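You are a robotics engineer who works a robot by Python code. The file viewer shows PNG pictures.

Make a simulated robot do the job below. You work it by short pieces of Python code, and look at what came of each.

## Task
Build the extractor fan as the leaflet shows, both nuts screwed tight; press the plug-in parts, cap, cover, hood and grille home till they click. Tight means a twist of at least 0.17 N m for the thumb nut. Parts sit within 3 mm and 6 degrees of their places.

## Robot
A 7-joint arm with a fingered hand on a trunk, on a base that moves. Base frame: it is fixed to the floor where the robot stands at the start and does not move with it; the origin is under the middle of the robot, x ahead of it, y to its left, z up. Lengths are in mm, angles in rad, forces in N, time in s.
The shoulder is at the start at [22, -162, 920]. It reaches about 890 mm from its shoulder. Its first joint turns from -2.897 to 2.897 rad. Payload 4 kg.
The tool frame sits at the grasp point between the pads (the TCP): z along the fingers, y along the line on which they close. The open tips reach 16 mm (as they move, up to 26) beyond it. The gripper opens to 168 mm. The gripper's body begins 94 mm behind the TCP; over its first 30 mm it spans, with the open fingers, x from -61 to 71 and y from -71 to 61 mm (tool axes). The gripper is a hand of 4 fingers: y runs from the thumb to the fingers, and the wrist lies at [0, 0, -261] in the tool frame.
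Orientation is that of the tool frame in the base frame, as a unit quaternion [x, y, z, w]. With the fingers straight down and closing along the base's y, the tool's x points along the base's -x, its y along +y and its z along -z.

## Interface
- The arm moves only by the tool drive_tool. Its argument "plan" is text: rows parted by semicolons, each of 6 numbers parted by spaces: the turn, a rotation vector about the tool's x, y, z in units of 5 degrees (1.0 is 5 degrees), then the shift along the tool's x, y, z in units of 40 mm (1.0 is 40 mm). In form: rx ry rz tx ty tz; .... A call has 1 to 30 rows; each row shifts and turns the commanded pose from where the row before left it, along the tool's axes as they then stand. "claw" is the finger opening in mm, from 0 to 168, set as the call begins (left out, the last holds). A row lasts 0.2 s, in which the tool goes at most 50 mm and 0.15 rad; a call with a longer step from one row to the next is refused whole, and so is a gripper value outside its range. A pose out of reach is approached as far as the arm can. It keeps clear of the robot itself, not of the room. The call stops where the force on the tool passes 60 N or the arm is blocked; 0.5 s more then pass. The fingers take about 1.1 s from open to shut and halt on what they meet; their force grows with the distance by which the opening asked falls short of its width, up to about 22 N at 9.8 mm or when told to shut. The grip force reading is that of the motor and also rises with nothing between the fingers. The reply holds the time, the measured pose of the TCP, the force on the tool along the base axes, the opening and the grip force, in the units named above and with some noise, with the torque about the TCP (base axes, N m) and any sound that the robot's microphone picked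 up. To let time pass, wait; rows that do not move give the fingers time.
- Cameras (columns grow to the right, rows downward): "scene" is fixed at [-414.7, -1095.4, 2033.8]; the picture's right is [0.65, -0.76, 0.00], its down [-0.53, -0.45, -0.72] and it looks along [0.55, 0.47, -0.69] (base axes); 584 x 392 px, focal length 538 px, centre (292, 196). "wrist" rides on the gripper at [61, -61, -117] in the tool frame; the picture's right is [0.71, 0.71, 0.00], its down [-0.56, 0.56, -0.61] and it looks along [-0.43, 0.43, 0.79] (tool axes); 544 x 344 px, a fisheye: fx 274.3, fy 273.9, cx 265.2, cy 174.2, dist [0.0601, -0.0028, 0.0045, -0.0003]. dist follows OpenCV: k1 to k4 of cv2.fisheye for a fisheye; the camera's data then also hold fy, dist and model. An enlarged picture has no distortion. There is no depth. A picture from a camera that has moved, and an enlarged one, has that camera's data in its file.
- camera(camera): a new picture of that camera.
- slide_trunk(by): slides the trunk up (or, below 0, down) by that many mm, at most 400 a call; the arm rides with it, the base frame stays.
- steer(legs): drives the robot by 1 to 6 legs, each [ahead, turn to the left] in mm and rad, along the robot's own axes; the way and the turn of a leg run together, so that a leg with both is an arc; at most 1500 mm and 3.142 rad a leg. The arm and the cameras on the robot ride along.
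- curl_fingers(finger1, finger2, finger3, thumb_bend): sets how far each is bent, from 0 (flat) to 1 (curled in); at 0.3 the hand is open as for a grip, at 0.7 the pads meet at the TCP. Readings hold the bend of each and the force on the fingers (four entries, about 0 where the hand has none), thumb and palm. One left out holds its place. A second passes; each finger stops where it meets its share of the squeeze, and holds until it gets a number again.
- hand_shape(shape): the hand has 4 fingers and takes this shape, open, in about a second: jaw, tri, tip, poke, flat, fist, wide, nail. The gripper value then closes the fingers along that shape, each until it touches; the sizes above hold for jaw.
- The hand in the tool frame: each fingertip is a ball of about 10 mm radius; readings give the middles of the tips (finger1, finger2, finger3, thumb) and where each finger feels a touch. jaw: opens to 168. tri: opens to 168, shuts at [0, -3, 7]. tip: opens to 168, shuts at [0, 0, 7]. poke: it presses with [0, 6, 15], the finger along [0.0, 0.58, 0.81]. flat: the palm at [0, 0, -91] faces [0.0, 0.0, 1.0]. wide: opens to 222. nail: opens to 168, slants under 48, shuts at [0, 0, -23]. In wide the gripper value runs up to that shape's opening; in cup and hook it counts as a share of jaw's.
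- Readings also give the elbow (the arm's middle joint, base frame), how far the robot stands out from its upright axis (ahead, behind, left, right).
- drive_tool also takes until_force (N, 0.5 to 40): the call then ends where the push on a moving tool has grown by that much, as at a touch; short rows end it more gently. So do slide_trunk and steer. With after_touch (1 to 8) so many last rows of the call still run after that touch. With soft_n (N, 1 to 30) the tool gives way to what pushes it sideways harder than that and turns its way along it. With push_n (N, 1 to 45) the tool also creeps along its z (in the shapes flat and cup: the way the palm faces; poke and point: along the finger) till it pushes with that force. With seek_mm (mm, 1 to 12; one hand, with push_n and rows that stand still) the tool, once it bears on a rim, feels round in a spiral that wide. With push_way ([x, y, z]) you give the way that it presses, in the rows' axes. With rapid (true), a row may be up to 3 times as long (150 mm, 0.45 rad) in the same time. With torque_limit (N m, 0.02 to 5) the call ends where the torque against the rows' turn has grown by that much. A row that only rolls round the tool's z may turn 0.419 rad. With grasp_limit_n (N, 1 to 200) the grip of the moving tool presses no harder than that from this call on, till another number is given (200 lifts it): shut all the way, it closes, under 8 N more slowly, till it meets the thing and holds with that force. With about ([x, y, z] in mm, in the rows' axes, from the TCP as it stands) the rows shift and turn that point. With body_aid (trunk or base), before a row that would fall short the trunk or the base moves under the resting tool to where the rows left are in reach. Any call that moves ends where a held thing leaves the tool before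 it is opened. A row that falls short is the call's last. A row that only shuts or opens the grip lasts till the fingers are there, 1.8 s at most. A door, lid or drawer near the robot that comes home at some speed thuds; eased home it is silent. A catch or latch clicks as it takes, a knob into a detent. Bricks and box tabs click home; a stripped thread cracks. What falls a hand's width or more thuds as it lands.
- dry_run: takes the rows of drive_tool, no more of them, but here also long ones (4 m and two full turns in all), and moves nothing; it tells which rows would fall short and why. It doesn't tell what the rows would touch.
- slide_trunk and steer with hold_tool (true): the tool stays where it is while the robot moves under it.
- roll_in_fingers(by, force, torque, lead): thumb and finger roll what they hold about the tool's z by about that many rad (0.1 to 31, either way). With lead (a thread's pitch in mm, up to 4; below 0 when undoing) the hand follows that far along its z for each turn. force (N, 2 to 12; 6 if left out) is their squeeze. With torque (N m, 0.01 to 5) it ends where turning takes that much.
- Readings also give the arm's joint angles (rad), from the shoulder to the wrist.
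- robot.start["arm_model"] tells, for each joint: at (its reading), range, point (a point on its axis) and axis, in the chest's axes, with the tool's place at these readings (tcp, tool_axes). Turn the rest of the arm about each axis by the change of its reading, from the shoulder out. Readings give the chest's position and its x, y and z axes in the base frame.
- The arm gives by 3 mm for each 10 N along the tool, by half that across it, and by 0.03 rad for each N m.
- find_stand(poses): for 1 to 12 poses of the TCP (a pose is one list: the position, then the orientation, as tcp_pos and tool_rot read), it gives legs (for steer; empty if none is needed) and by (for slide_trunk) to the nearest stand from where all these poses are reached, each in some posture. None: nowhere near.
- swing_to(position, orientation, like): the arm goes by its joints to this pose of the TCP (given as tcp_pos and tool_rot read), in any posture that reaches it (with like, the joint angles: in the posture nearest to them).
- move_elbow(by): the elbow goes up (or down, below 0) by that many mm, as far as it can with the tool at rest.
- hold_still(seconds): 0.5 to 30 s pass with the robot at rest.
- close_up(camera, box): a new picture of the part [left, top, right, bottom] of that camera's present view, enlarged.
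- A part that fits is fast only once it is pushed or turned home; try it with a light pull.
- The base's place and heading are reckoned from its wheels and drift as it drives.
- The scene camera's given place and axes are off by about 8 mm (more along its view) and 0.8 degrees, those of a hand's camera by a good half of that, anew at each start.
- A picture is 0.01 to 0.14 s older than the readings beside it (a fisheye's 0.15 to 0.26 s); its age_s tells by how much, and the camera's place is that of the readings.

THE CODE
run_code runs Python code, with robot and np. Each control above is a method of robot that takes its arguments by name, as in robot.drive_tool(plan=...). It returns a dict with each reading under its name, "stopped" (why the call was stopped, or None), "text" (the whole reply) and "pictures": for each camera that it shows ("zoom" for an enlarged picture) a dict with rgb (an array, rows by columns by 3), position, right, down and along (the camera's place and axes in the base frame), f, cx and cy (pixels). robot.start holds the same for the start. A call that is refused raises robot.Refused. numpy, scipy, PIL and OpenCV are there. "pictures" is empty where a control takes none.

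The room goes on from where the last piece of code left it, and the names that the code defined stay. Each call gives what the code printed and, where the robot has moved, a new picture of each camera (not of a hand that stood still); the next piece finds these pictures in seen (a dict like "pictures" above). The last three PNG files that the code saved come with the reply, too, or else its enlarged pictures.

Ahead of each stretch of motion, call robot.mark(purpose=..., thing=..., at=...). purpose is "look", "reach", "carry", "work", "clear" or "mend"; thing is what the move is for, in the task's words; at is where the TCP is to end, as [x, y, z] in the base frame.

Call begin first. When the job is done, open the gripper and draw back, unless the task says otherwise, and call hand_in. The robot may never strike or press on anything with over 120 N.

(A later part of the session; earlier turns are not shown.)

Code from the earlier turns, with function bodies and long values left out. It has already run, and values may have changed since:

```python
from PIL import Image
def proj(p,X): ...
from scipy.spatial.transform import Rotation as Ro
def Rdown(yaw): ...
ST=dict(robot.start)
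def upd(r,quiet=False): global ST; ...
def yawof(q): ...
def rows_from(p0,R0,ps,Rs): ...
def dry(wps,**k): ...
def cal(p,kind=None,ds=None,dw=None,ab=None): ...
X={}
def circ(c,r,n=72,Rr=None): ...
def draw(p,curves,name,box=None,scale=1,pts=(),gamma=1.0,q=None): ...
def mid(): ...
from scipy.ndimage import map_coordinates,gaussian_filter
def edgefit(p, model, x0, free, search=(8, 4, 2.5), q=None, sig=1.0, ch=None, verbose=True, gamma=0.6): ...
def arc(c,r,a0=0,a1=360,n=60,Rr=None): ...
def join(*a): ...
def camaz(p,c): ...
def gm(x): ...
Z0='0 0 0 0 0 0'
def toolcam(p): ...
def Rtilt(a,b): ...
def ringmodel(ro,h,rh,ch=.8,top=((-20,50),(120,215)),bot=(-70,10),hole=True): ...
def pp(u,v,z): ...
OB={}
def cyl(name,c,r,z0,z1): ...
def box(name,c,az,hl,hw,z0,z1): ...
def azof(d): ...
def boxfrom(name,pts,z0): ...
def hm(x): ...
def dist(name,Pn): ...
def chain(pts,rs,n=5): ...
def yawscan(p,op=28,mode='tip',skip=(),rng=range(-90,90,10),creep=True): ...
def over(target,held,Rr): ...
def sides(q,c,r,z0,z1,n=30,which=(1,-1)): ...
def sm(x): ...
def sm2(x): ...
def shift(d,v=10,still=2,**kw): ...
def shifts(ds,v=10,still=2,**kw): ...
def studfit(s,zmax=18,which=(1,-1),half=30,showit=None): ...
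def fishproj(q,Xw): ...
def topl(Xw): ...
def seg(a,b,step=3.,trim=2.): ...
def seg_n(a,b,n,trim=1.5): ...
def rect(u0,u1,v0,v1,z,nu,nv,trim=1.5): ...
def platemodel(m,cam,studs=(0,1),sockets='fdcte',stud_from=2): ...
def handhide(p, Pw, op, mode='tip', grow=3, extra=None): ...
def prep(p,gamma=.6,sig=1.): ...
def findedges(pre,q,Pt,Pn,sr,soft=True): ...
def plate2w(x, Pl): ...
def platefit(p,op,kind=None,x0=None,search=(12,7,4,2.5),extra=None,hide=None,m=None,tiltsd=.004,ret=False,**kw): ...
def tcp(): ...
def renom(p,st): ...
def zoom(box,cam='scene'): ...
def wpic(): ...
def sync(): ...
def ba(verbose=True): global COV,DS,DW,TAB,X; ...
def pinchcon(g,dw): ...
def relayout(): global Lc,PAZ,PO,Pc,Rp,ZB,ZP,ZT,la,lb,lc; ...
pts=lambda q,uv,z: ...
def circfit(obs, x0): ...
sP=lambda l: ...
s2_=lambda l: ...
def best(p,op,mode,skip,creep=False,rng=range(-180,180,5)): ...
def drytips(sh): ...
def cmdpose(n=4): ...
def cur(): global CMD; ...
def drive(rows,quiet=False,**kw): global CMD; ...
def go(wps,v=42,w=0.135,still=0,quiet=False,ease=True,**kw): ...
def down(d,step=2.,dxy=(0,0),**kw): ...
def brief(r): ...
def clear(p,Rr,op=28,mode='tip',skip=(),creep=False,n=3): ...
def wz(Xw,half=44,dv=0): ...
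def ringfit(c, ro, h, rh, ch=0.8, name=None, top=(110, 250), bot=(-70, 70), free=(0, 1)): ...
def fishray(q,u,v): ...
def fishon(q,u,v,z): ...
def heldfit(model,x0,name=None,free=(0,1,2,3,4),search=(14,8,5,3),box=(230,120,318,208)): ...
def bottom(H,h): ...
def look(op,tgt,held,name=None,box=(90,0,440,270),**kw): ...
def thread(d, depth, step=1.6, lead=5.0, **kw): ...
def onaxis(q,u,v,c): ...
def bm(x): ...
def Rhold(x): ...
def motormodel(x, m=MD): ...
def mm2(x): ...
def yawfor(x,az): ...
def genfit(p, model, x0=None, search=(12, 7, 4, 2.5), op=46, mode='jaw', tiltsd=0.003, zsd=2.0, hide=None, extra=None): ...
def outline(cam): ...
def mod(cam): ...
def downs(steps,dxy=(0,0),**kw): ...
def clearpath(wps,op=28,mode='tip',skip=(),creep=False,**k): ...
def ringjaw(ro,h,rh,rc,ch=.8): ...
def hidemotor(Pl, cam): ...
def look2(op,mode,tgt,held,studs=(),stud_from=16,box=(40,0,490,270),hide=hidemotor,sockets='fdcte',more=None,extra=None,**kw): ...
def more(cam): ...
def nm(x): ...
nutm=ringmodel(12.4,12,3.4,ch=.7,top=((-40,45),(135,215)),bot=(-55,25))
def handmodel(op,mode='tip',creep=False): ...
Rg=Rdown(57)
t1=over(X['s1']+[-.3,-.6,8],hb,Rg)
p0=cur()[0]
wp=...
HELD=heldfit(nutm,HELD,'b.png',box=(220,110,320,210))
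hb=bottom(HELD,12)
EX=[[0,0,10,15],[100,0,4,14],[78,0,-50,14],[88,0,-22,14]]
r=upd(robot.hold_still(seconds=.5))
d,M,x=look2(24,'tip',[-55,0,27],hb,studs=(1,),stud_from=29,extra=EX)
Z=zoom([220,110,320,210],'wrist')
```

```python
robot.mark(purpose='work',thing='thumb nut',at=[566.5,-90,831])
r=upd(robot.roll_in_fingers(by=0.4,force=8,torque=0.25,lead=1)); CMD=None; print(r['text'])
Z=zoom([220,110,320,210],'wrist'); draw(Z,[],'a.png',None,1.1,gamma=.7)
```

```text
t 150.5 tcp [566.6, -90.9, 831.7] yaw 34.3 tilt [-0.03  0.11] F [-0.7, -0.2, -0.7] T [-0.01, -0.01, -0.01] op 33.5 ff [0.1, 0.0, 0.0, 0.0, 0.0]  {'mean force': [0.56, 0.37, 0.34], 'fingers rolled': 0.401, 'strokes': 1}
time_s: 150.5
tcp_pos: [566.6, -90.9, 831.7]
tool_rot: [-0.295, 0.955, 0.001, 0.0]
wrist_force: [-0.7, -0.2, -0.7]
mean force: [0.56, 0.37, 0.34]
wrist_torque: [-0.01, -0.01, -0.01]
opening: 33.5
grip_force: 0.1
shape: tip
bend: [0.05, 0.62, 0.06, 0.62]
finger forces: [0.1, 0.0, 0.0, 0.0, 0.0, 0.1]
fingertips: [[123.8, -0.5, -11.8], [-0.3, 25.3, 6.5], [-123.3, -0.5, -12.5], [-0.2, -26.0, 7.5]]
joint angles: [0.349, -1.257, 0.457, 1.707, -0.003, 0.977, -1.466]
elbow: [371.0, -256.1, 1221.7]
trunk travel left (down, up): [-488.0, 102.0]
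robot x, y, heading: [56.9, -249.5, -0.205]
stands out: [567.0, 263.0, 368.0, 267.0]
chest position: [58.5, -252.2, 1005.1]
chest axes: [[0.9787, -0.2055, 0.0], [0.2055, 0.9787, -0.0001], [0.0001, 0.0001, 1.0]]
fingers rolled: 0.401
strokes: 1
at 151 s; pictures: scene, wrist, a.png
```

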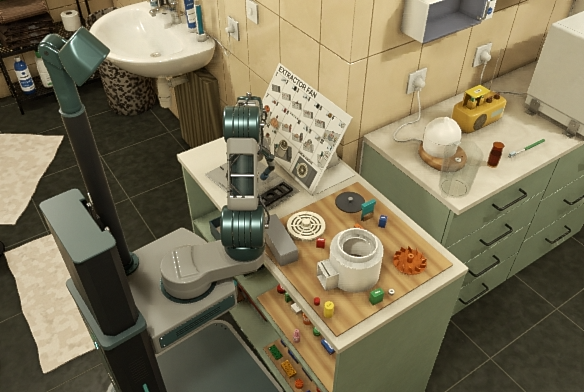

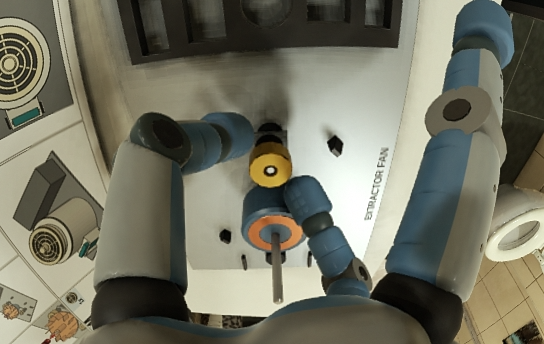

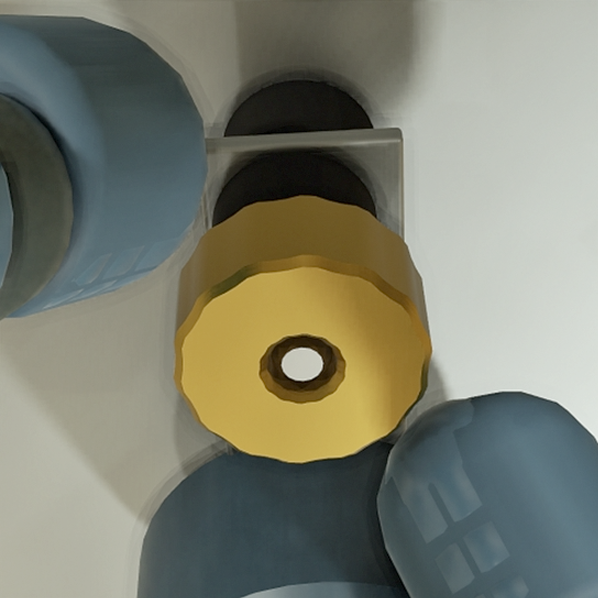

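```python
xs=heldfit(nutm,[0,0,5,0,0],free=(0,1,2),search=(22,10,5,3),box=(220,110,320,210)); print(cur()[0],tcp())
sk=('s1','gC','bar','gA')
for mode,op,cr in(('tip',33,False),('tip',23,False),('tip',23,True),('jaw',23,False),('jaw',30,False)):
    print(mode,op,cr,[(y,*clear([*X['s1'][:2],831.5],Rdown(y),op,mode,sk,cr,1)[0]) for y in range(5,135,10)])
```

```text
edges 74 / 130 inl 39 med 0.87 [-2.59  1.99  9.01  0.    0.  ]
[566.45 -90.92 832.77] [566.6 -90.9 831.7]
tip 33 False [(5, -9.2, 'motor'), (15, -6.4, 'motor'), (25, -2.3, 'motor'), (35, 2.7, 'motor'), (45, 8.0, 'motor'), (55, 13.4, 'motor'), (65, 18.2, 'motor'), (75, 10.7, 's2'), (85, 7.5, 's2'), (95, 17.2, 'shaft'), (105, 15.8, 'motor'), (115, 10.6, 'motor'), (125, 5.3, 'motor')]
tip 23 False [(5, -5.6, 'motor'), (15, -3.4, 'motor'), (25, -0.1, 'motor'), (35, 4.0, 'motor'), (45, 8.5, 'motor'), (55, 13.1, 'motor'), (65, 17.4, 'motor'), (75, 10.7, 's2'), (85, 7.5, 's2'), (95, 17.2, 'shaft'), (105, 15.2, 'motor'), (115, 10.7, 'motor'), (125, 6.1, 'motor')]
tip 23 True [(5, -5.6, 'motor'), (15, -3.4, 'motor'), (25, -0.1, 'motor'), (35, 4.0, 'motor'), (45, 8.5, 'motor'), (55, 13.1, 'motor'), (65, 11.0, 'motor'), (75, -0.8, 's2'), (85, -6.6, 's2'), (95, 8.8, 'motor'), (105, 14.0, 'motor'), (115, 10.7, 'motor'), (125, 6.1, 'motor')]
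jaw 23 False [(5, -5.6, 'motor'), (15, -3.4, 'motor'), (25, -0.1, 'motor'), (35, 4.0, 'motor'), (45, 1.8, 'motor'), (55, -2.0, 'motor'), (65, -4.7, 'motor'), (75, -8.7, 'shaft'), (85, -13.0, 'shaft'), (95, -5.6, 'motor'), (105, -3.4, 'motor'), (115, -0.1, 'motor'), (125, 4.0, 'motor')]
jaw 30 False [(5, -8.1, 'motor'), (15, -5.4, 'motor'), (25, -1.7, 'motor'), (35, 3.0, 'motor'), (45, 0.5, 'motor'), (55, -3.8, 'motor'), (65, -7.0, 'motor'), (75, -8.9, 'motor'), (85, -12.2, 'shaft'), (95, -8.1, 'motor'), (105, -5.4, 'motor'), (115, -1.7, 'motor'), (125, 3.0, 'motor')]
at 151 s; pictures: scene, wrist, 683_zoom.png
```

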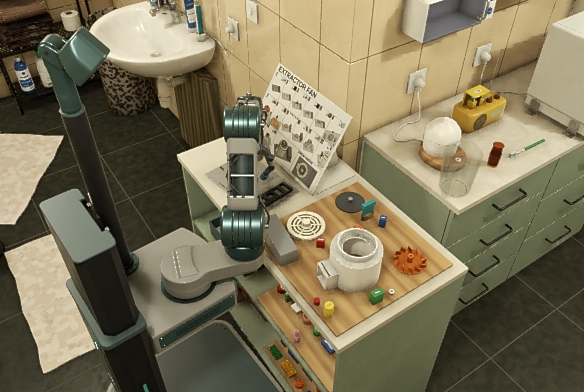

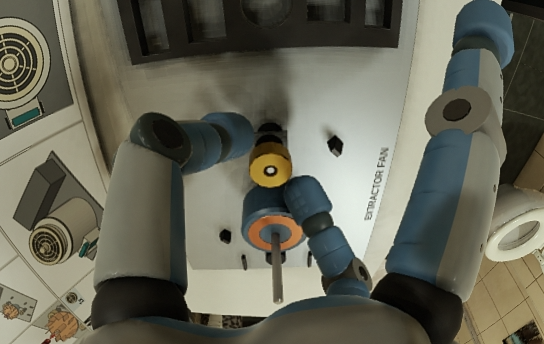

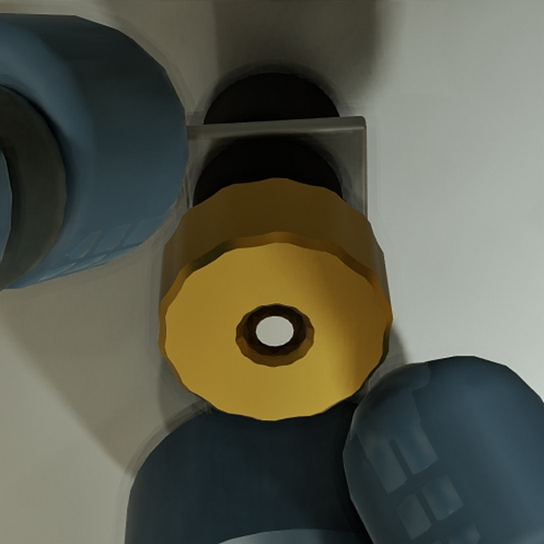

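```python
def nutstate(name=None,zs=827.9,guess=0.):
    Z=zoom([235,135,305,205],'wrist'); q=cal(Z); im=Z['rgb'].astype(float)
    # stud tip: fitted as a circle of r=2 at its known height; nut: rim of its hole on the same axis
    tp=tcp(); best_=None; pre=prep(Z,.7)
    def score(c,r,a0,a1):
        Pt,Pn=arc(c,r,a0,a1,36); E,nr,ok=findedges(pre,q,Pt,Pn,2.); uv=proj(q,Pt)
        g=np.linalg.norm(np.stack([map_coordinates(pre[0][...,k],(uv+1.5*nr-.5).T[::-1],order=1)-map_coordinates(pre[0][...,k],(uv-1.5*nr-.5).T[::-1],order=1) for k in range(3)],-1),axis=-1); return np.sqrt(g).mean()
    cand=[(score([tp[0]+a,tp[1]+b,zs],2,0,360),a,b) for a in np.arange(-3.5,3.6,.25) for b in np.arange(-3.5,3.6,.25)]; _,a,b=max(cand)
    c=edgefit(Z,lambda x:arc(x[:3],x[3],n=40),[tp[0]+a,tp[1]+b,zs,2],[0,1],search=(4,2),verbose=False)[:3]
    az=camaz(Z,c); m=lambda x:join(arc([c[0],c[1],x[0]-.7],12.3,az+135,az+200,40),arc([c[0],c[1],x[0]-.7],12.3,az-5,az+40,30))
    zz=max((score([c[0],c[1],z-.7],12.25,az+130,az+205)+score([c[0],c[1],z-.7],12.25,az-5,az+45),z) for z in np.arange(zs-5,zs+3,.2))[1]
    x=edgefit(Z,m,[zz],[0],search=(5,4),verbose=False)
    print('stud - tcp',(c-tp)[:2],'nut top - stud top %.2f'%(x[0]-zs))
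    if name: draw(Z,[circ(c,2),m(x)[0]],name,None,.9,gamma=.7)
    return c,x[0]-zs
c,hn=nutstate('b.png')
def roll(deg,dxy=(0,0),dz=0,step=20.,ease=True,**kw):
    # clockwise from above is positive
    n=int(np.ceil(abs(deg)/step))+(1 if ease else 0); w=np.ones(n)
    if ease and n>2: w[0]=w[-1]=.5
    w=w/w.sum(); p0,R0=cur(); s=np.cumsum(w)
    if np.any(dxy) or dz:
        assert abs(deg)*w.max()<8.5
        rows=rows_from(p0,R0,[p0+np.r_[dxy,dz]*a for a in s],[R0*Ro.from_euler('z',deg*a,degrees=True) for a in s])
    else: rows=[np.r_[0,0,deg*a/5,0,0,0] for a in w]
    return drive(rows,**kw)
r=roll(-(118-yawof(cur()[1].as_quat()))); print(r['joint angles'])
c,hn=nutstate('a.png')
```

```text
stud - tcp [-0.47 -0.32] nut top - stud top 0.58
t 152.3 tcp [566.2, -90.8, 832.2] yaw -242.0 tilt [-0.1   0.06] F [-0.9, -0.3, -0.2] T [0.0, -0.03, -0.01] op 33.5 ff [0.0, 0.1, 0.0, 0.1, 0.0]  {}
[0.374, -1.283, 0.469, 1.686, -0.005, 0.988, -2.922]
stud - tcp [ 0.72 -0.75] nut top - stud top 0.63
at 152 s; pictures: scene, wrist, b.png, a.png
```

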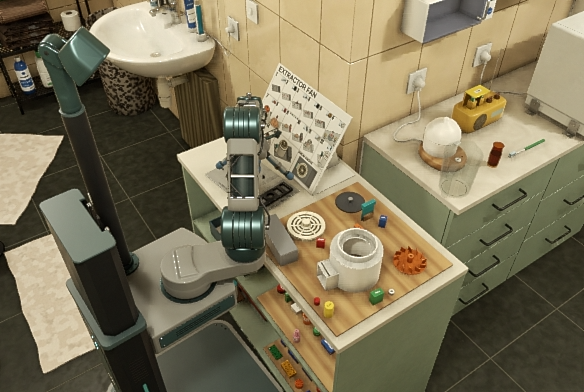

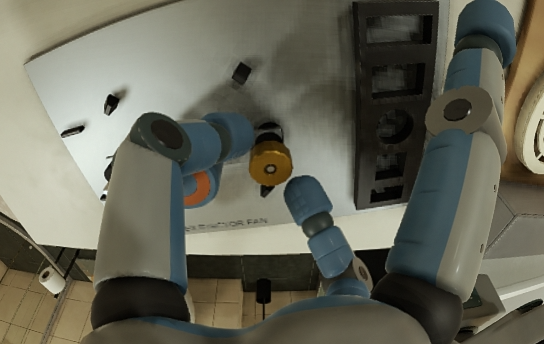

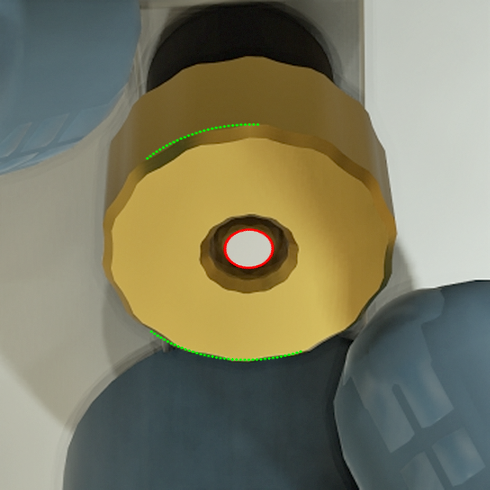

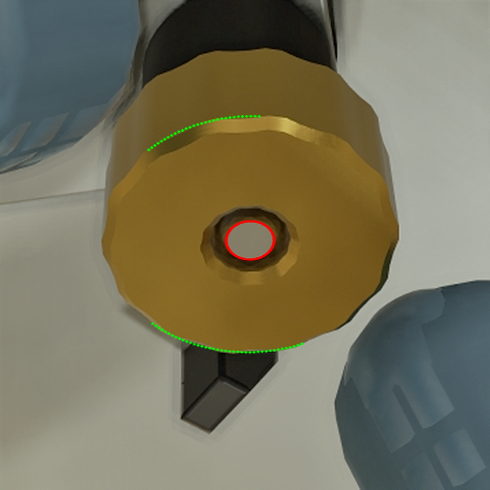

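```python
r=upd(robot.curl_fingers(finger1=0.02,finger3=0.02,finger2=0.72,thumb_bend=0.72)); print(r['fingertips'],r['bend'])
r=upd(robot.hold_still(seconds=1.0)); print(r['fingertips'],r['bend'])
```

```text
t 153.6 tcp [570.8, -89.0, 833.9] yaw -242.3 tilt [0.24 0.39] F [10.7, 4.0, 0.0] T [-0.05, -0.02, 0.0] op 117.3 ff [0.0, 6.3, 0.0, 0.0, 17.4]  {'mean force': [3.73, 2.01, 1.16], 'touch': [None, [-0.7, 16.9, 11.3], None, [1.5, -7.4, 9.1]]}
[[129.8, 0.5, -16.9], [-0.4, 24.5, 11.0], [-126.2, 0.0, -15.1], [-0.4, -13.9, 8.6]] [0.0, 0.62, 0.01, 0.7]
t 154.6 tcp [571.0, -88.9, 833.8] yaw -242.3 tilt [0.24 0.39] F [10.5, 5.1, -0.1] T [0.0, -0.01, 0.05] op 117.3 ff [0.0, 6.4, 0.0, 0.0, 17.7]  {'mean force': [10.67, 4.84, 0.12], 'touch': [None, [-1.6, 17.2, 10.9], None, [0.4, -7.7, 9.1]]}
[[129.8, 0.5, -16.9], [-0.4, 24.5, 11.0], [-126.2, 0.0, -15.1], [-0.4, -13.9, 8.6]] [0.0, 0.62, 0.01, 0.7]
at 155 s; pictures: scene, wrist
```

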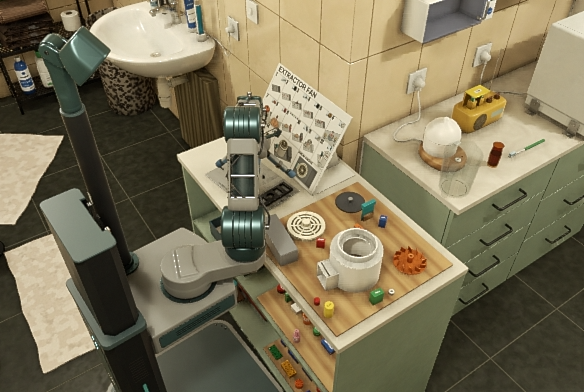

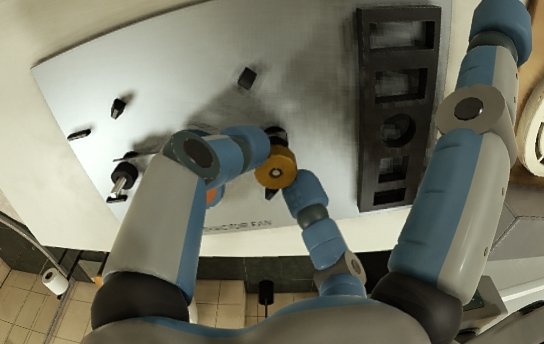

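```python
r=upd(robot.curl_fingers(finger2=0.665,thumb_bend=0.665)); print(r['fingertips'],r['bend'])
r=upd(robot.hold_still(seconds=.5)); print(r['fingertips'],r['bend'])
```

```text
t 155.8 tcp [566.6, -90.3, 833.7] yaw -242.3 tilt [-0.2   0.12] F [1.0, -0.2, 0.3] T [0.0, -0.04, 0.01] op 117.8 ff [0.1, 0.1, 0.0, 0.0, 2.1]  {'mean force': [2.26, 0.91, 0.06], 'touch': [None, None, None, [1.4, -12.1, 7.8]]}
[[129.8, 0.5, -16.9], [0.1, 23.4, 9.7], [-126.2, 0.0, -15.1], [0.0, -19.9, 7.8]] [0.0, 0.63, 0.01, 0.66]
t 156.3 tcp [568.4, -89.0, 833.5] yaw -242.3 tilt [-0.04  0.16] F [4.8, 2.4, -0.1] T [-0.01, 0.01, 0.03] op 117.1 ff [0.0, 0.2, 0.0, 0.0, 6.2]  {'mean force': [4.15, 2.18, -0.21], 'touch': [None, [-1.2, 14.4, 9.3], None, [0.6, -10.6, 7.2]]}
[[129.8, 0.5, -16.9], [0.1, 23.4, 9.7], [-126.2, 0.0, -15.1], [0.0, -17.7, 6.6]] [0.0, 0.63, 0.01, 0.66]
at 156 s; pictures: scene, wrist
```

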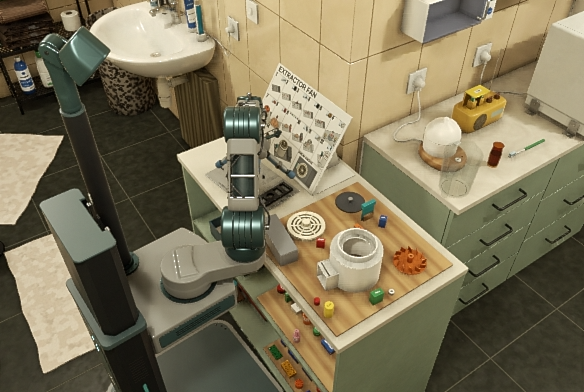

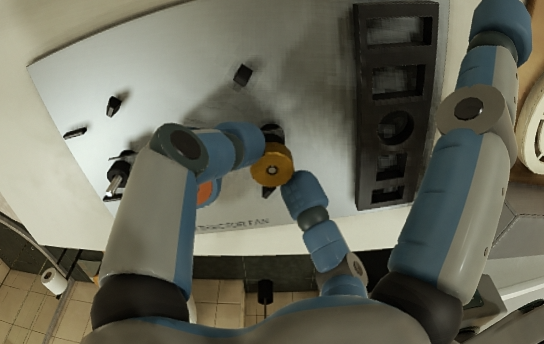

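```python
r=upd(robot.curl_fingers(finger2=0.675)); print(r['fingertips'],r['bend'])
```

```text
t 157.4 tcp [566.0, -89.7, 832.2] yaw -242.3 tilt [-0.1   0.06] F [1.6, 1.5, 0.3] T [0.06, -0.02, 0.04] op 117.5 ff [0.0, 6.8, 0.1, 0.0, 8.9]  {'mean force': [2.5, 1.4, -0.22], 'touch': [None, [-1.4, 11.4, 7.9], None, [1.6, -11.9, 6.4]]}
[[129.8, 0.5, -16.9], [0.4, 18.7, 8.4], [-126.2, 0.0, -15.1], [-0.4, -19.2, 6.5]] [0.0, 0.65, 0.01, 0.66]
at 157 s; pictures: scene, wrist
```

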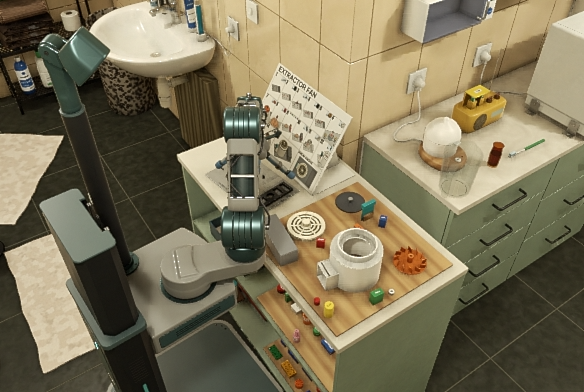

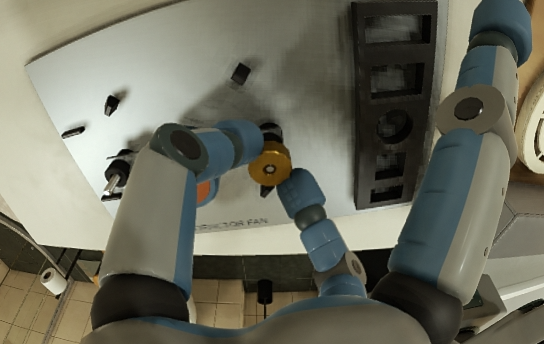

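```python
r=roll(86,step=15,torque_limit=.15); print(r['fingertips'])
r=upd(robot.curl_fingers(finger2=0.61,thumb_bend=0.61)); print(r['fingertips'],r['bend'])
c,hn=nutstate('a.png')
```

```text
t 159.2 tcp [565.7, -89.6, 832.2] yaw 31.7 tilt [ 0.14 -0.08] F [2.3, -1.6, -0.1] T [-0.02, 0.0, 0.01] op 117.5 ff [0.0, 6.3, 0.0, 0.0, 8.8]  {'touch': [None, [-1.2, 11.6, 8.1], None, [1.8, -11.8, 7.8]]}
[[129.8, 0.5, -16.9], [0.4, 18.7, 8.4], [-126.2, 0.0, -15.1], [-0.4, -19.2, 6.5]]
t 160.3 tcp [566.7, -89.8, 833.4] yaw 32.0 tilt [ 0.03 -0.11] F [0.3, -1.0, -0.1] T [-0.02, 0.04, 0.0] op 119.1 ff [0.1, 0.1, 0.0, 0.0, 0.0]  {'mean force': [0.39, -0.27, 0.13]}
[[129.8, 0.5, -16.9], [-0.6, 28.2, 6.7], [-126.2, 0.0, -15.1], [-0.8, -27.7, 6.9]] [0.0, 0.61, 0.01, 0.61]
stud - tcp [ 0.47 -1.  ] nut top - stud top 0.37
at 160 s; pictures: scene, wrist, a.png
```

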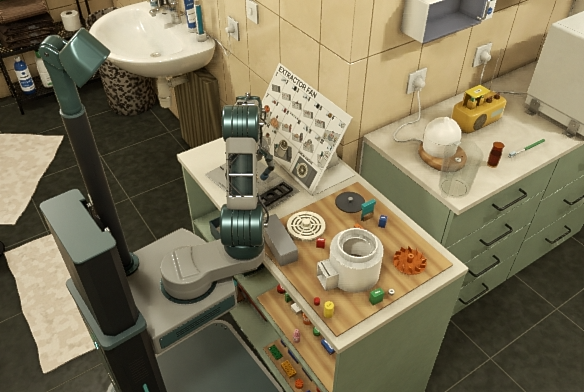

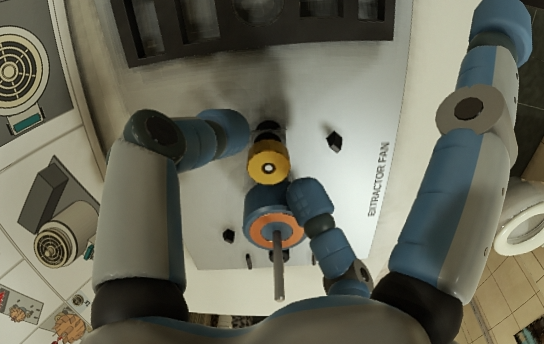

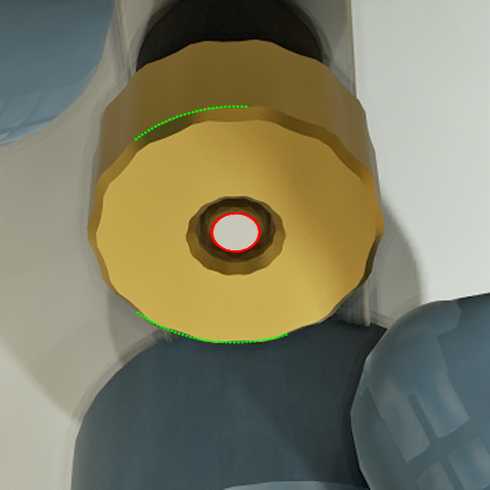

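```python
def yawc(): return (yawof(cur()[1].as_quat())+180)%360-180
def stroke(hi,lo,f2=.675,th=.663,tl=.13,op=.615):
    roll(-(hi-yawc()),quiet=True)
    r=upd(robot.curl_fingers(finger2=f2,thumb_bend=th),True); g=r['finger forces']
    r=roll(hi-lo,step=17,torque_limit=tl,quiet=True)
    print('grip',g[1],g[4],'->',r['finger forces'][1],r['finger forces'][4],'idle',r['finger forces'][0],r['finger forces'][2],'F',r['wrist_force'],'Tz',r['wrist_torque'][2],'yaw %.0f'%yawof(r['tool_rot']),(r['stopped'] or '')[:70],r.get('sound',''),end=' ')
    if r['stopped']: return r,None
    upd(robot.curl_fingers(finger2=op,thumb_bend=op),True)
    c,h=nutstate('a.png'); return r,h
hs=[hn]
for i in range(6):
    r,h=stroke(119,32)
    if h is None: break
    hs.append(h)
    if len(hs)>2 and hs[-3]-h<.15: break
```

```text
grip 6.6 8.2 -> 8.3 8.1 idle 0.0 0.1 F [0.5, 0.9, 0.2] Tz 0.04 yaw 32   stud - tcp [-0.67  0.72] nut top - stud top 0.11
grip 7.4 10.5 -> 9.5 10.8 idle 0.0 0.1 F [-0.4, -1.6, 0.4] Tz 0.04 yaw 32   stud - tcp [-0.36  1.01] nut top - stud top -0.10
grip 6.9 11.4 -> 7.7 10.3 idle 0.0 0.0 F [-0.1, -4.0, -0.3] Tz 0.04 yaw 32   stud - tcp [ 0.17 -0.61] nut top - stud top -0.34
grip 7.1 10.0 -> 8.7 8.7 idle 0.0 0.0 F [-2.6, -1.9, -0.6] Tz 0.05 yaw 32   stud - tcp [-0.72  0.91] nut top - stud top -0.70
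grip 7.1 7.9 -> 8.3 7.9 idle 0.0 0.1 F [-2.1, -1.7, -0.7] Tz 0.03 yaw 32   stud - tcp [-0.8  -0.64] nut top - stud top -0.89
grip 6.6 8.3 -> 8.1 7.9 idle 0.0 0.1 F [-1.5, -0.3, 0.4] Tz 0.01 yaw 32   stud - tcp [-0.7   1.04] nut top - stud top -1.06
at 195 s; pictures: scene, wrist, a.png
```

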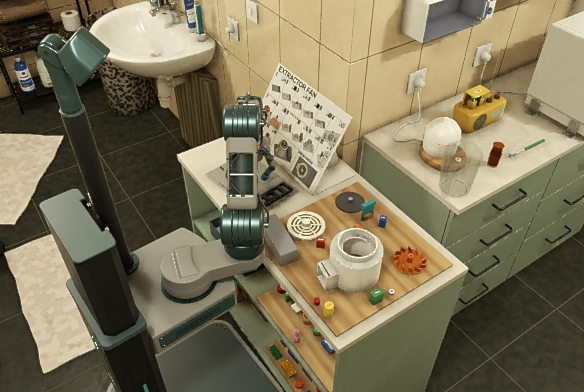

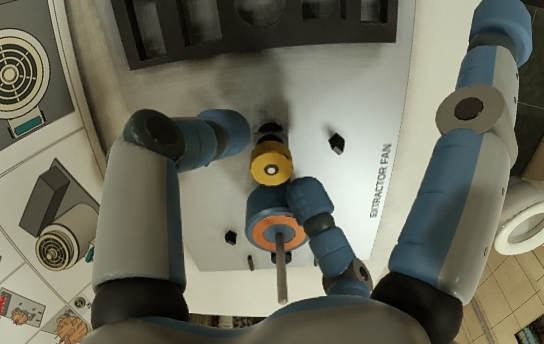

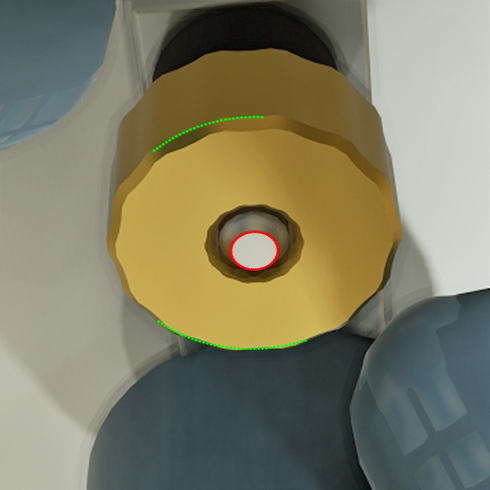

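```python
def stroke(hi,lo,f2=.675,th=.663,tl=.13,op=.615,dz=0):
    if dz: 
        p0,R0=cur(); drive([np.r_[0,0,-1.5,0,0,-dz/40]]+[np.r_[0,0,-((hi-yawc())-7.5)*a/5,0,0,0] for a in(.22,.26,.26,.17,.09)],True)
    else: roll(-(hi-yawc()),quiet=True)
    r=upd(robot.curl_fingers(finger2=f2,thumb_bend=th),True); g=r['finger forces']
    r=roll(hi-lo,step=17,torque_limit=tl,quiet=True)
    print('grip',g[1],g[4],'->',r['finger forces'][1],r['finger forces'][4],'idle',r['finger forces'][0],r['finger forces'][2],'z',r['tcp_pos'][2],'F',r['wrist_force'],'Tz',r['wrist_torque'][2],'yaw %.0f'%yawof(r['tool_rot']),(r['stopped'] or '')[:70],'SOUND' if 'sound' in r['text'] else '',end=' ')
    if r['stopped']: return r,None
    upd(robot.curl_fingers(finger2=op,thumb_bend=op),True)
    c,h=nutstate('a.png'); return r,h
for i in range(9):
    r,h=stroke(119,33,dz=-1 if i==0 else 0)
    if h is None: break
    hs.append(h)
    if hs[-3]-h<.2: break
```

```text
grip 7.2 7.6 -> 7.4 9.7 idle 0.0 0.0 z 832.9 F [1.3, -1.3, 0.9] Tz 0.06 yaw 33   stud - tcp [0.04 0.12] nut top - stud top -1.35
grip 7.1 12.2 -> 8.2 11.1 idle 0.1 0.0 z 830.5 F [3.6, -0.2, 0.1] Tz 0.01 yaw 33   stud - tcp [-0.1   0.06] nut top - stud top -1.57
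grip 6.7 8.8 -> 8.7 8.8 idle 0.1 0.0 z 831.6 F [-1.8, -1.5, -0.2] Tz 0.03 yaw 33   stud - tcp [-0.54 -0.11] nut top - stud top -1.91
grip 7.6 10.2 -> 7.4 9.9 idle 0.0 0.1 z 832.3 F [-0.2, -4.0, 0.9] Tz 0.02 yaw 33   stud - tcp [-0.23 -0.35] nut top - stud top -2.12
grip 6.8 7.1 -> 7.0 8.1 idle 0.0 0.0 z 830.4 F [0.3, -0.4, -0.2] Tz -0.02 yaw 33   stud - tcp [-0.24 -0.42] nut top - stud top -2.37
grip 7.2 8.0 -> 7.8 7.3 idle 0.0 0.0 z 833.0 F [0.1, -0.9, 0.6] Tz 0.0 yaw 33   stud - tcp [-0.82  1.51] nut top - stud top -2.43
grip 6.6 9.6 -> 7.7 7.1 idle 0.0 0.1 z 831.2 F [-1.5, -1.3, 0.2] Tz 0.01 yaw 33   stud - tcp [-0.39  0.09] nut top - stud top -2.85
grip 8.4 10.9 -> 9.1 11.0 idle 0.0 0.0 z 831.2 F [2.1, -0.8, 0.5] Tz -0.02 yaw 33   stud - tcp [ 0.13 -0.02] nut top - stud top -3.07
grip 7.5 8.8 -> 7.8 7.4 idle 0.0 0.1 z 832.1 F [-0.4, -0.7, -1.0] Tz 0.04 yaw 33   stud - tcp [-0.79  0.96] nut top - stud top -3.16
at 246 s; pictures: scene, wrist, a.png
```

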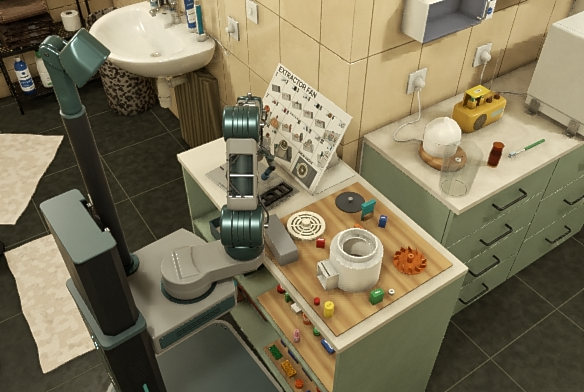

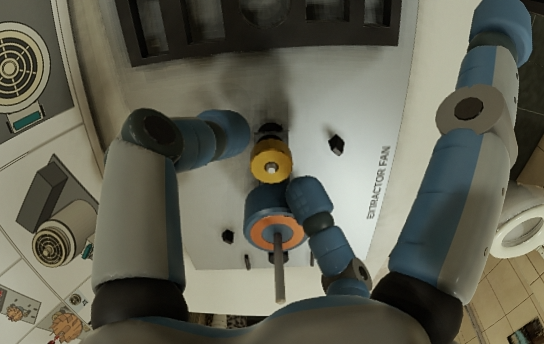

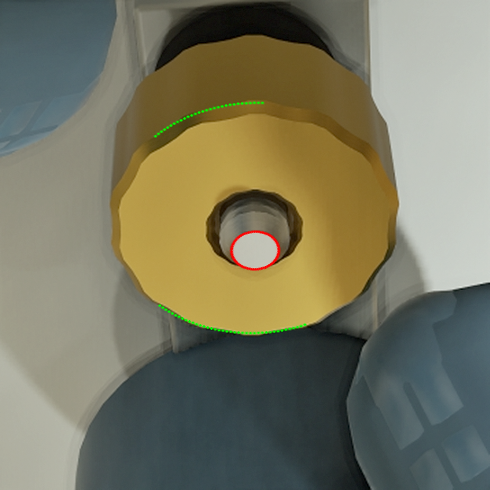

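```python
for i in range(3):
    r,h=stroke(119,33,f2=.69,th=.67,dz=-.7 if i==0 else 0)
    if h is None: break
    hs.append(h)
    if hs[-3]-h<.2 or abs(r['wrist_torque'][2])>.09: break
print(r['text'])
```

```text
grip 4.6 10.3 -> 4.7 10.5 idle 0.0 0.0 z 831.6 F [3.5, -6.3, 0.6] Tz 0.03 yaw 33   stud - tcp [-0.59  0.26] nut top - stud top -3.33
grip 4.2 12.3 -> 1.3 15.2 idle 0.1 0.1 z 839.7 F [2.1, 3.9, 16.5] Tz 0.05 yaw 33   stud - tcp [-0.5   1.63] nut top - stud top -3.47
grip 5.1 13.7 -> 3.8 17.4 idle 0.1 0.0 z 834.7 F [9.7, -1.0, 8.0] Tz 0.14 yaw 33   stud - tcp [0.19 1.29] nut top - stud top -3.43
time_s: 262.6
tcp_pos: [571.9, -92.3, 834.7]
tool_rot: [-0.284, 0.959, -0.001, 0.008]
wrist_force: [9.7, -1.0, 8.0]
wrist_torque: [-0.07, -0.16, 0.14]
opening: 115.9
grip_force: 10.2
shape: fingers
bend: [0.0, 0.62, 0.01, 0.67]
finger forces: [0.1, 3.8, 0.0, 0.0, 17.4, 0.0]
fingertips: [[129.8, 0.5, -16.9], [0.6, 23.4, 11.8], [-126.2, 0.0, -15.1], [-0.2, -9.6, 1.0]]
touch: [-, [2.0, 16.8, 12.4], -, [3.2, -7.4, 10.8]]
joint angles: [0.328, -1.234, 0.438, 1.721, 0.016, 0.967, -1.461]
elbow: [369.0, -257.6, 1223.3]
joints allow a turn about the tool's z of: [4.538, -1.571]
trunk travel left (down, up): [-488.0, 102.0]
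robot x, y, heading: [57.0, -249.5, -0.205]
stands out: [576.0, 263.0, 369.0, 267.0]
chest position: [58.1, -252.6, 1002.6]
chest axes: [[0.9785, -0.206, -0.0003], [0.206, 0.9785, 0.0001], [0.0003, -0.0002, 1.0]]
at 264 s; pictures: scene, wrist, a.png
```

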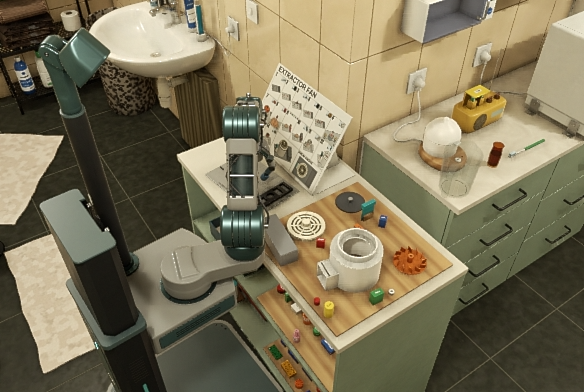

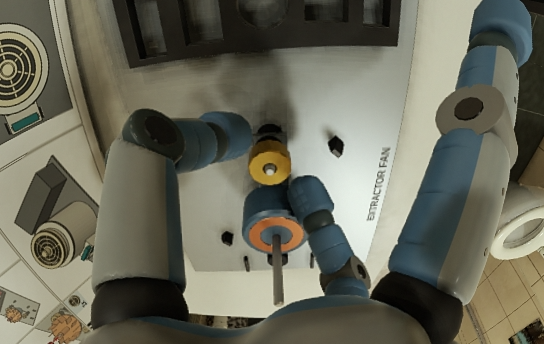

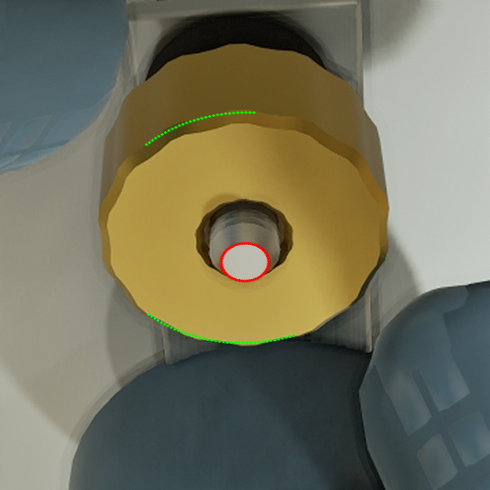

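```python
print(tcp(),cur()[0],ST['fingertips'])
for op,cr in((31,False),(23,True)):
    print(op,cr,[(y,*clear([*X['s1'][:2],827],Rdown(y),op,'tip',sk,cr,1)[0]) for y in range(30,125,5)])
d,M,x=look2(34,'tip',[-55,0,42],np.zeros(3),studs=(1,),stud_from=29,extra=[[0,0,10,15]])
```

```text
[566.  -91.8 832.1] [566.45 -90.92 831.07] [[129.8, 0.5, -16.9], [0.5, 30.9, 9.8], [-126.2, 0.0, -15.1], [0.1, -27.7, 6.5]]
31 False [(30, -1.0, 'motor'), (35, 1.8, 'motor'), (40, 4.7, 'motor'), (45, 7.5, 'motor'), (50, 10.4, 'motor'), (55, 13.1, 'motor'), (60, 15.6, 'lug2'), (65, 15.2, 'lug2'), (70, 14.3, 'shaft'), (75, 7.7, 's2'), (80, 3.5, 's2'), (85, 4.0, 's2'), (90, 9.0, 's2'), (95, 14.4, 'shaft'), (100, 16.3, 'lug1'), (105, 15.6, 'motor'), (110, 13.0, 'motor'), (115, 10.3, 'motor'), (120, 7.4, 'motor')]
23 True [(30, 0.4, 'motor'), (35, 2.7, 'motor'), (40, 5.2, 'motor'), (45, 7.7, 'motor'), (50, 10.3, 'motor'), (55, 12.1, 'strip'), (60, 12.1, 'strip'), (65, 9.0, 'motor'), (70, 6.3, 'gD'), (75, -1.7, 's2'), (80, -10.2, 's2'), (85, -8.7, 's2'), (90, 0.2, 's2'), (95, 6.6, 'gD'), (100, 9.1, 'motor'), (105, 12.1, 'strip'), (110, 12.1, 'strip'), (115, 10.2, 'motor'), (120, 7.6, 'motor')]
fit: n 262 inl 194 med 0.40 shift [-0.01 -2.09  1.66] turn [-0.04 -0.27  0.2 ]
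to go [ 0.14  0.05 -2.79] | reading [566.  -91.8 832.1] cmd [566.45 -90.92 831.07]
at 264 s; pictures: a.png
```

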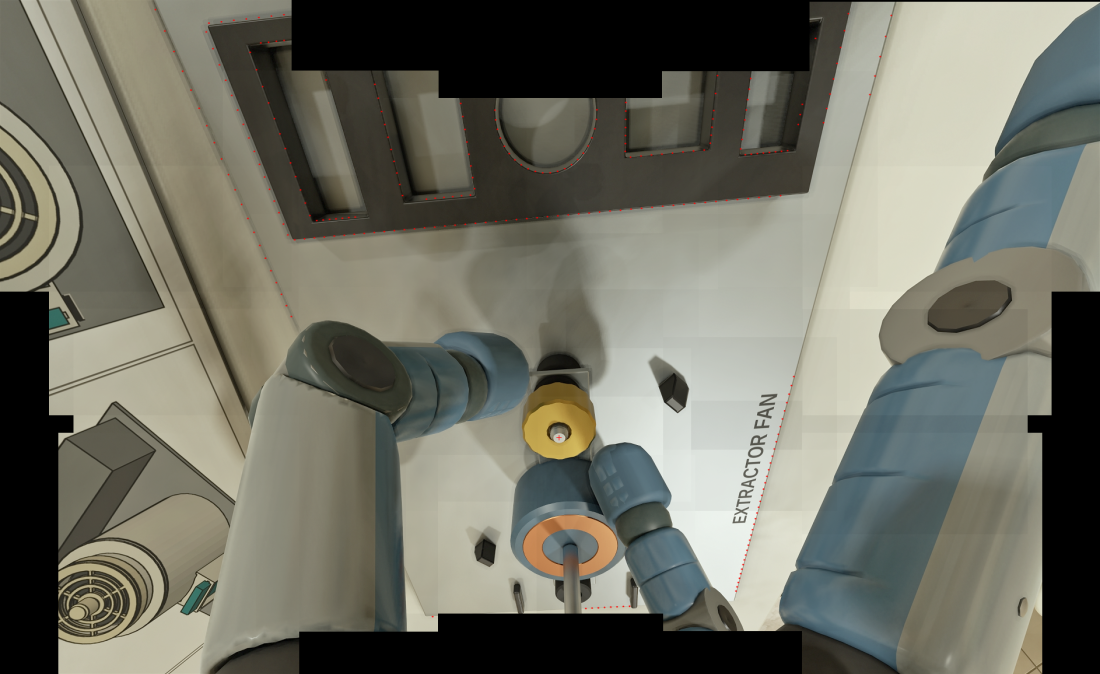

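```python
r=drive(Z0,claw=33); print(r['shape'],r['fingertips'])
assert r['shape']=='tip'
r=go([([566.2,-90.8,827.3],Rdown(68))],v=8,still=1)
c,h=nutstate('a.png')
```

```text
t 264.3 tcp [566.0, -91.8, 832.1] yaw 33.1 tilt [ 0.14 -0.08] F [0.1, 0.1, -0.5] T [-0.03, 0.04, 0.04] op 33.0 ff [0.1, 0.1, 0.1, 0.0, 0.0]  {'mean force': [0.14, -0.35, 0.02]}
tip [[123.7, -0.2, -13.1], [-0.3, 25.9, 7.2], [-124.4, 0.0, -12.8], [0.3, -25.1, 6.4]]
t 266.0 tcp [566.4, -91.6, 828.1] yaw 68.1 tilt [-0.16  0.03] F [-0.9, 0.2, 0.0] T [-0.01, 0.04, 0.0] op 32.8 ff [0.1, 0.0, 0.1, 0.1, 0.0]  {}
stud - tcp [0.54 1.03] nut top - stud top -3.36
at 266 s; pictures: scene, wrist, a.png
```

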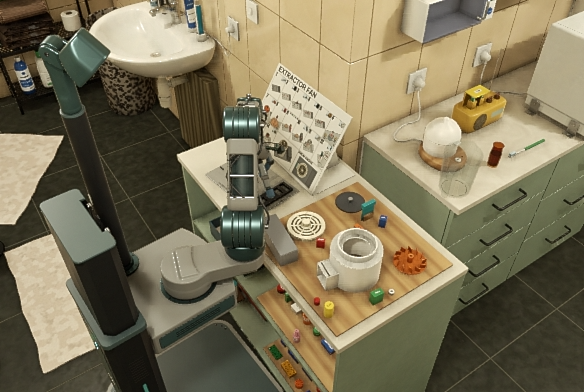

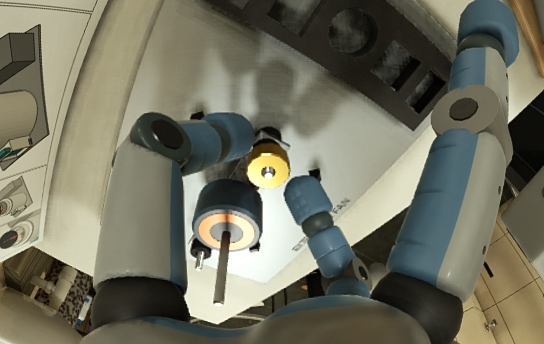

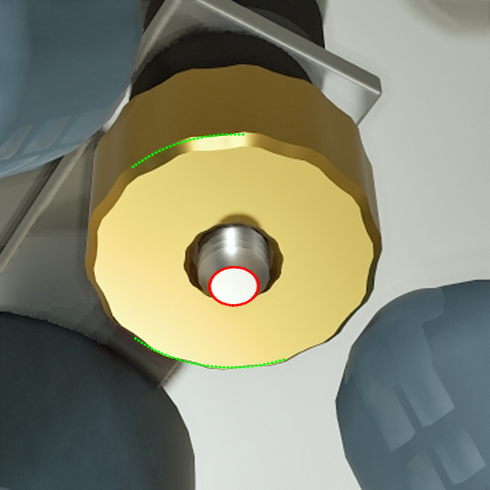

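```python
r=drive([np.zeros(6)]*4,claw=11); print(r['fingertips'])
def tighten(deg,tl=.22,step=2.5):
    n=int(np.ceil(deg/step)); r=drive([np.r_[0,0,deg/n/5,0,0,0]]*n,torque_limit=tl); print(r['text'][-260:] if r['stopped'] else '')
    T=[upd(robot.hold_still(seconds=.5),True)['wrist_torque'][2] for _ in range(1)]; print('held Tz',T,ST['finger forces'],ST.get('touch'),'yaw',yawof(ST['tool_rot'])); return r
r=tighten(34)
```

```text
t 267.7 tcp [566.7, -93.3, 828.0] yaw 68.0 tilt [-0.1  -0.06] F [0.7, -2.9, -0.2] T [0.02, 0.02, 0.01] op 22.2 ff [0.1, 19.3, 0.0, 0.0, 20.6]  {'mean force': [0.28, -1.17, 0.0], 'touch': [None, [-1.0, 12.6, 5.9], None, [-0.8, -11.4, 4.5]]}
[[105.6, -0.1, -0.4], [-0.2, 18.8, 5.8], [-103.1, 0.3, 1.8], [-0.2, -18.1, 4.7]]
t 272.5 tcp [566.6, -90.9, 827.2] yaw 34.4 tilt [-0.29  0.15] F [1.5, -3.0, 0.5] T [-0.01, 0.04, 0.16] op 22.7 ff [0.0, 19.8, 0.0, 0.1, 22.8]  {'touch': [None, [0.7, 11.5, 6.5], None, [-0.2, -12.0, 5.1]]}

held Tz [0.22] [0.0, 19.8, 0.1, 0.1, 22.8, 0.0] [None, [0.5, 12.2, 6.3], None, [-0.3, -11.5, 4.6]] yaw 34.441020596872974
at 273 s; pictures: scene, wrist
```

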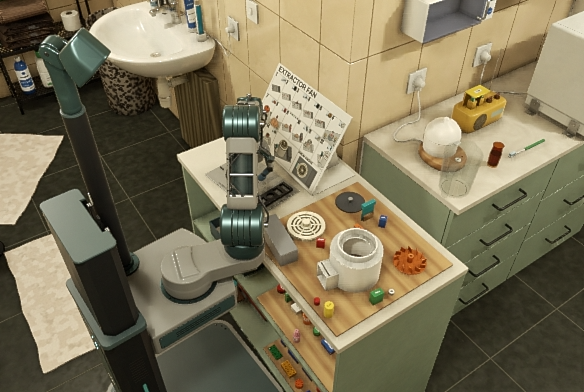

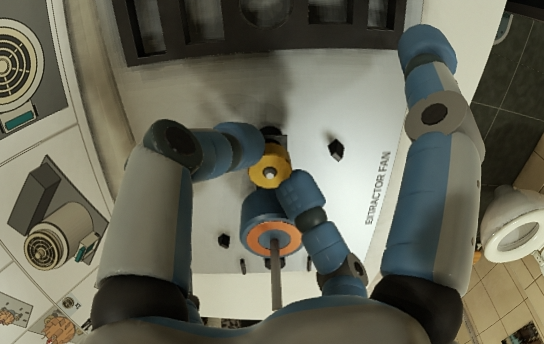

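```python
T=[upd(robot.hold_still(seconds=.5),True)['wrist_torque'][2] for _ in range(4)]; print(T,np.mean(T))
def nutang(p,c=None):
    # phase of the nut's ribs in the base frame, from the visible parts of its rim
    q=cal(p); c=c if c is not None else np.r_[tcp()[:2],824.5]; im=gaussian_filter(p['rgb'].astype(float).mean(2),1)
    return q
Za=zoom([235,135,305,205],'wrist')
r=drive(Z0,claw=33)
Zb=zoom([235,135,305,205],'wrist'); c,h=nutstate()
r=roll(-34,step=14)
r=drive([np.zeros(6)]*4,claw=11)
Zc=zoom([235,135,305,205],'wrist')
r=tighten(30,tl=.26,step=2)
Zd=zoom([235,135,305,205],'wrist')
Image.fromarray(np.hstack([Zc['rgb'],Zd['rgb']])).save('a.png')
```

```text
[0.19, 0.17, 0.2, 0.16] 0.18000000000000002
t 276.3 tcp [567.0, -90.0, 827.0] yaw 34.2 tilt [-0.4   0.12] F [1.5, 0.0, 0.1] T [-0.03, -0.01, -0.01] op 34.1 ff [0.0, 0.1, 0.1, 0.0, 0.0]  {'mean force': [0.56, -0.61, -0.76]}
stud - tcp [ 0.56 -1.81] nut top - stud top -3.37
t 277.6 tcp [565.6, -90.1, 827.5] yaw 68.2 tilt [0.06 0.32] F [0.6, 0.3, 0.1] T [0.01, 0.0, 0.01] op 31.7 ff [0.0, 0.0, 0.0, 0.0, 0.0]  {}
t 279.5 tcp [567.7, -89.9, 826.1] yaw 68.1 tilt [-0.1   0.35] F [-1.9, 0.0, -0.3] T [0.0, -0.01, 0.01] op 24.4 ff [0.0, 19.6, 0.0, 0.1, 18.8]  {'mean force': [-0.47, 0.11, 0.21], 'touch': [None, [0.2, 12.1, 5.0], None, [0.1, -12.3, 5.0]]}
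t 284.3 tcp [567.6, -90.1, 826.0] yaw 43.5 tilt [0.02 0.26] F [0.9, 0.6, 0.3] T [0.02, 0.01, 0.21] op 24.4 ff [0.0, 21.4, 0.1, 0.0, 21.5] STOP: stopped in row 14: the torque grew by the amount asked; the commanded pose is now the measured one {'touch': [None, [-1.1, 12.3, 6.4], None, [0.3, -12.0, 4.9]]}
t: [535.0, 263.0, 359.0, 267.0]
chest position: [57.7, -252.6, 1005.0]
chest axes: [[0.9786, -0.2055, -0.0001], [0.2055, 0.9786, -0.0002], [0.0001, 0.0001, 1.0]]
stopped in row 14: the torque grew by the amount asked; the commanded pose is now the measured one
held Tz [0.25] [0.0, 21.5, 0.0, 0.0, 21.4, 0.0] [None, [-0.6, 11.1, 6.1], None, [1.5, -11.6, 4.5]] yaw 43.539287718222425
at 285 s; pictures: scene, wrist, a.png
```

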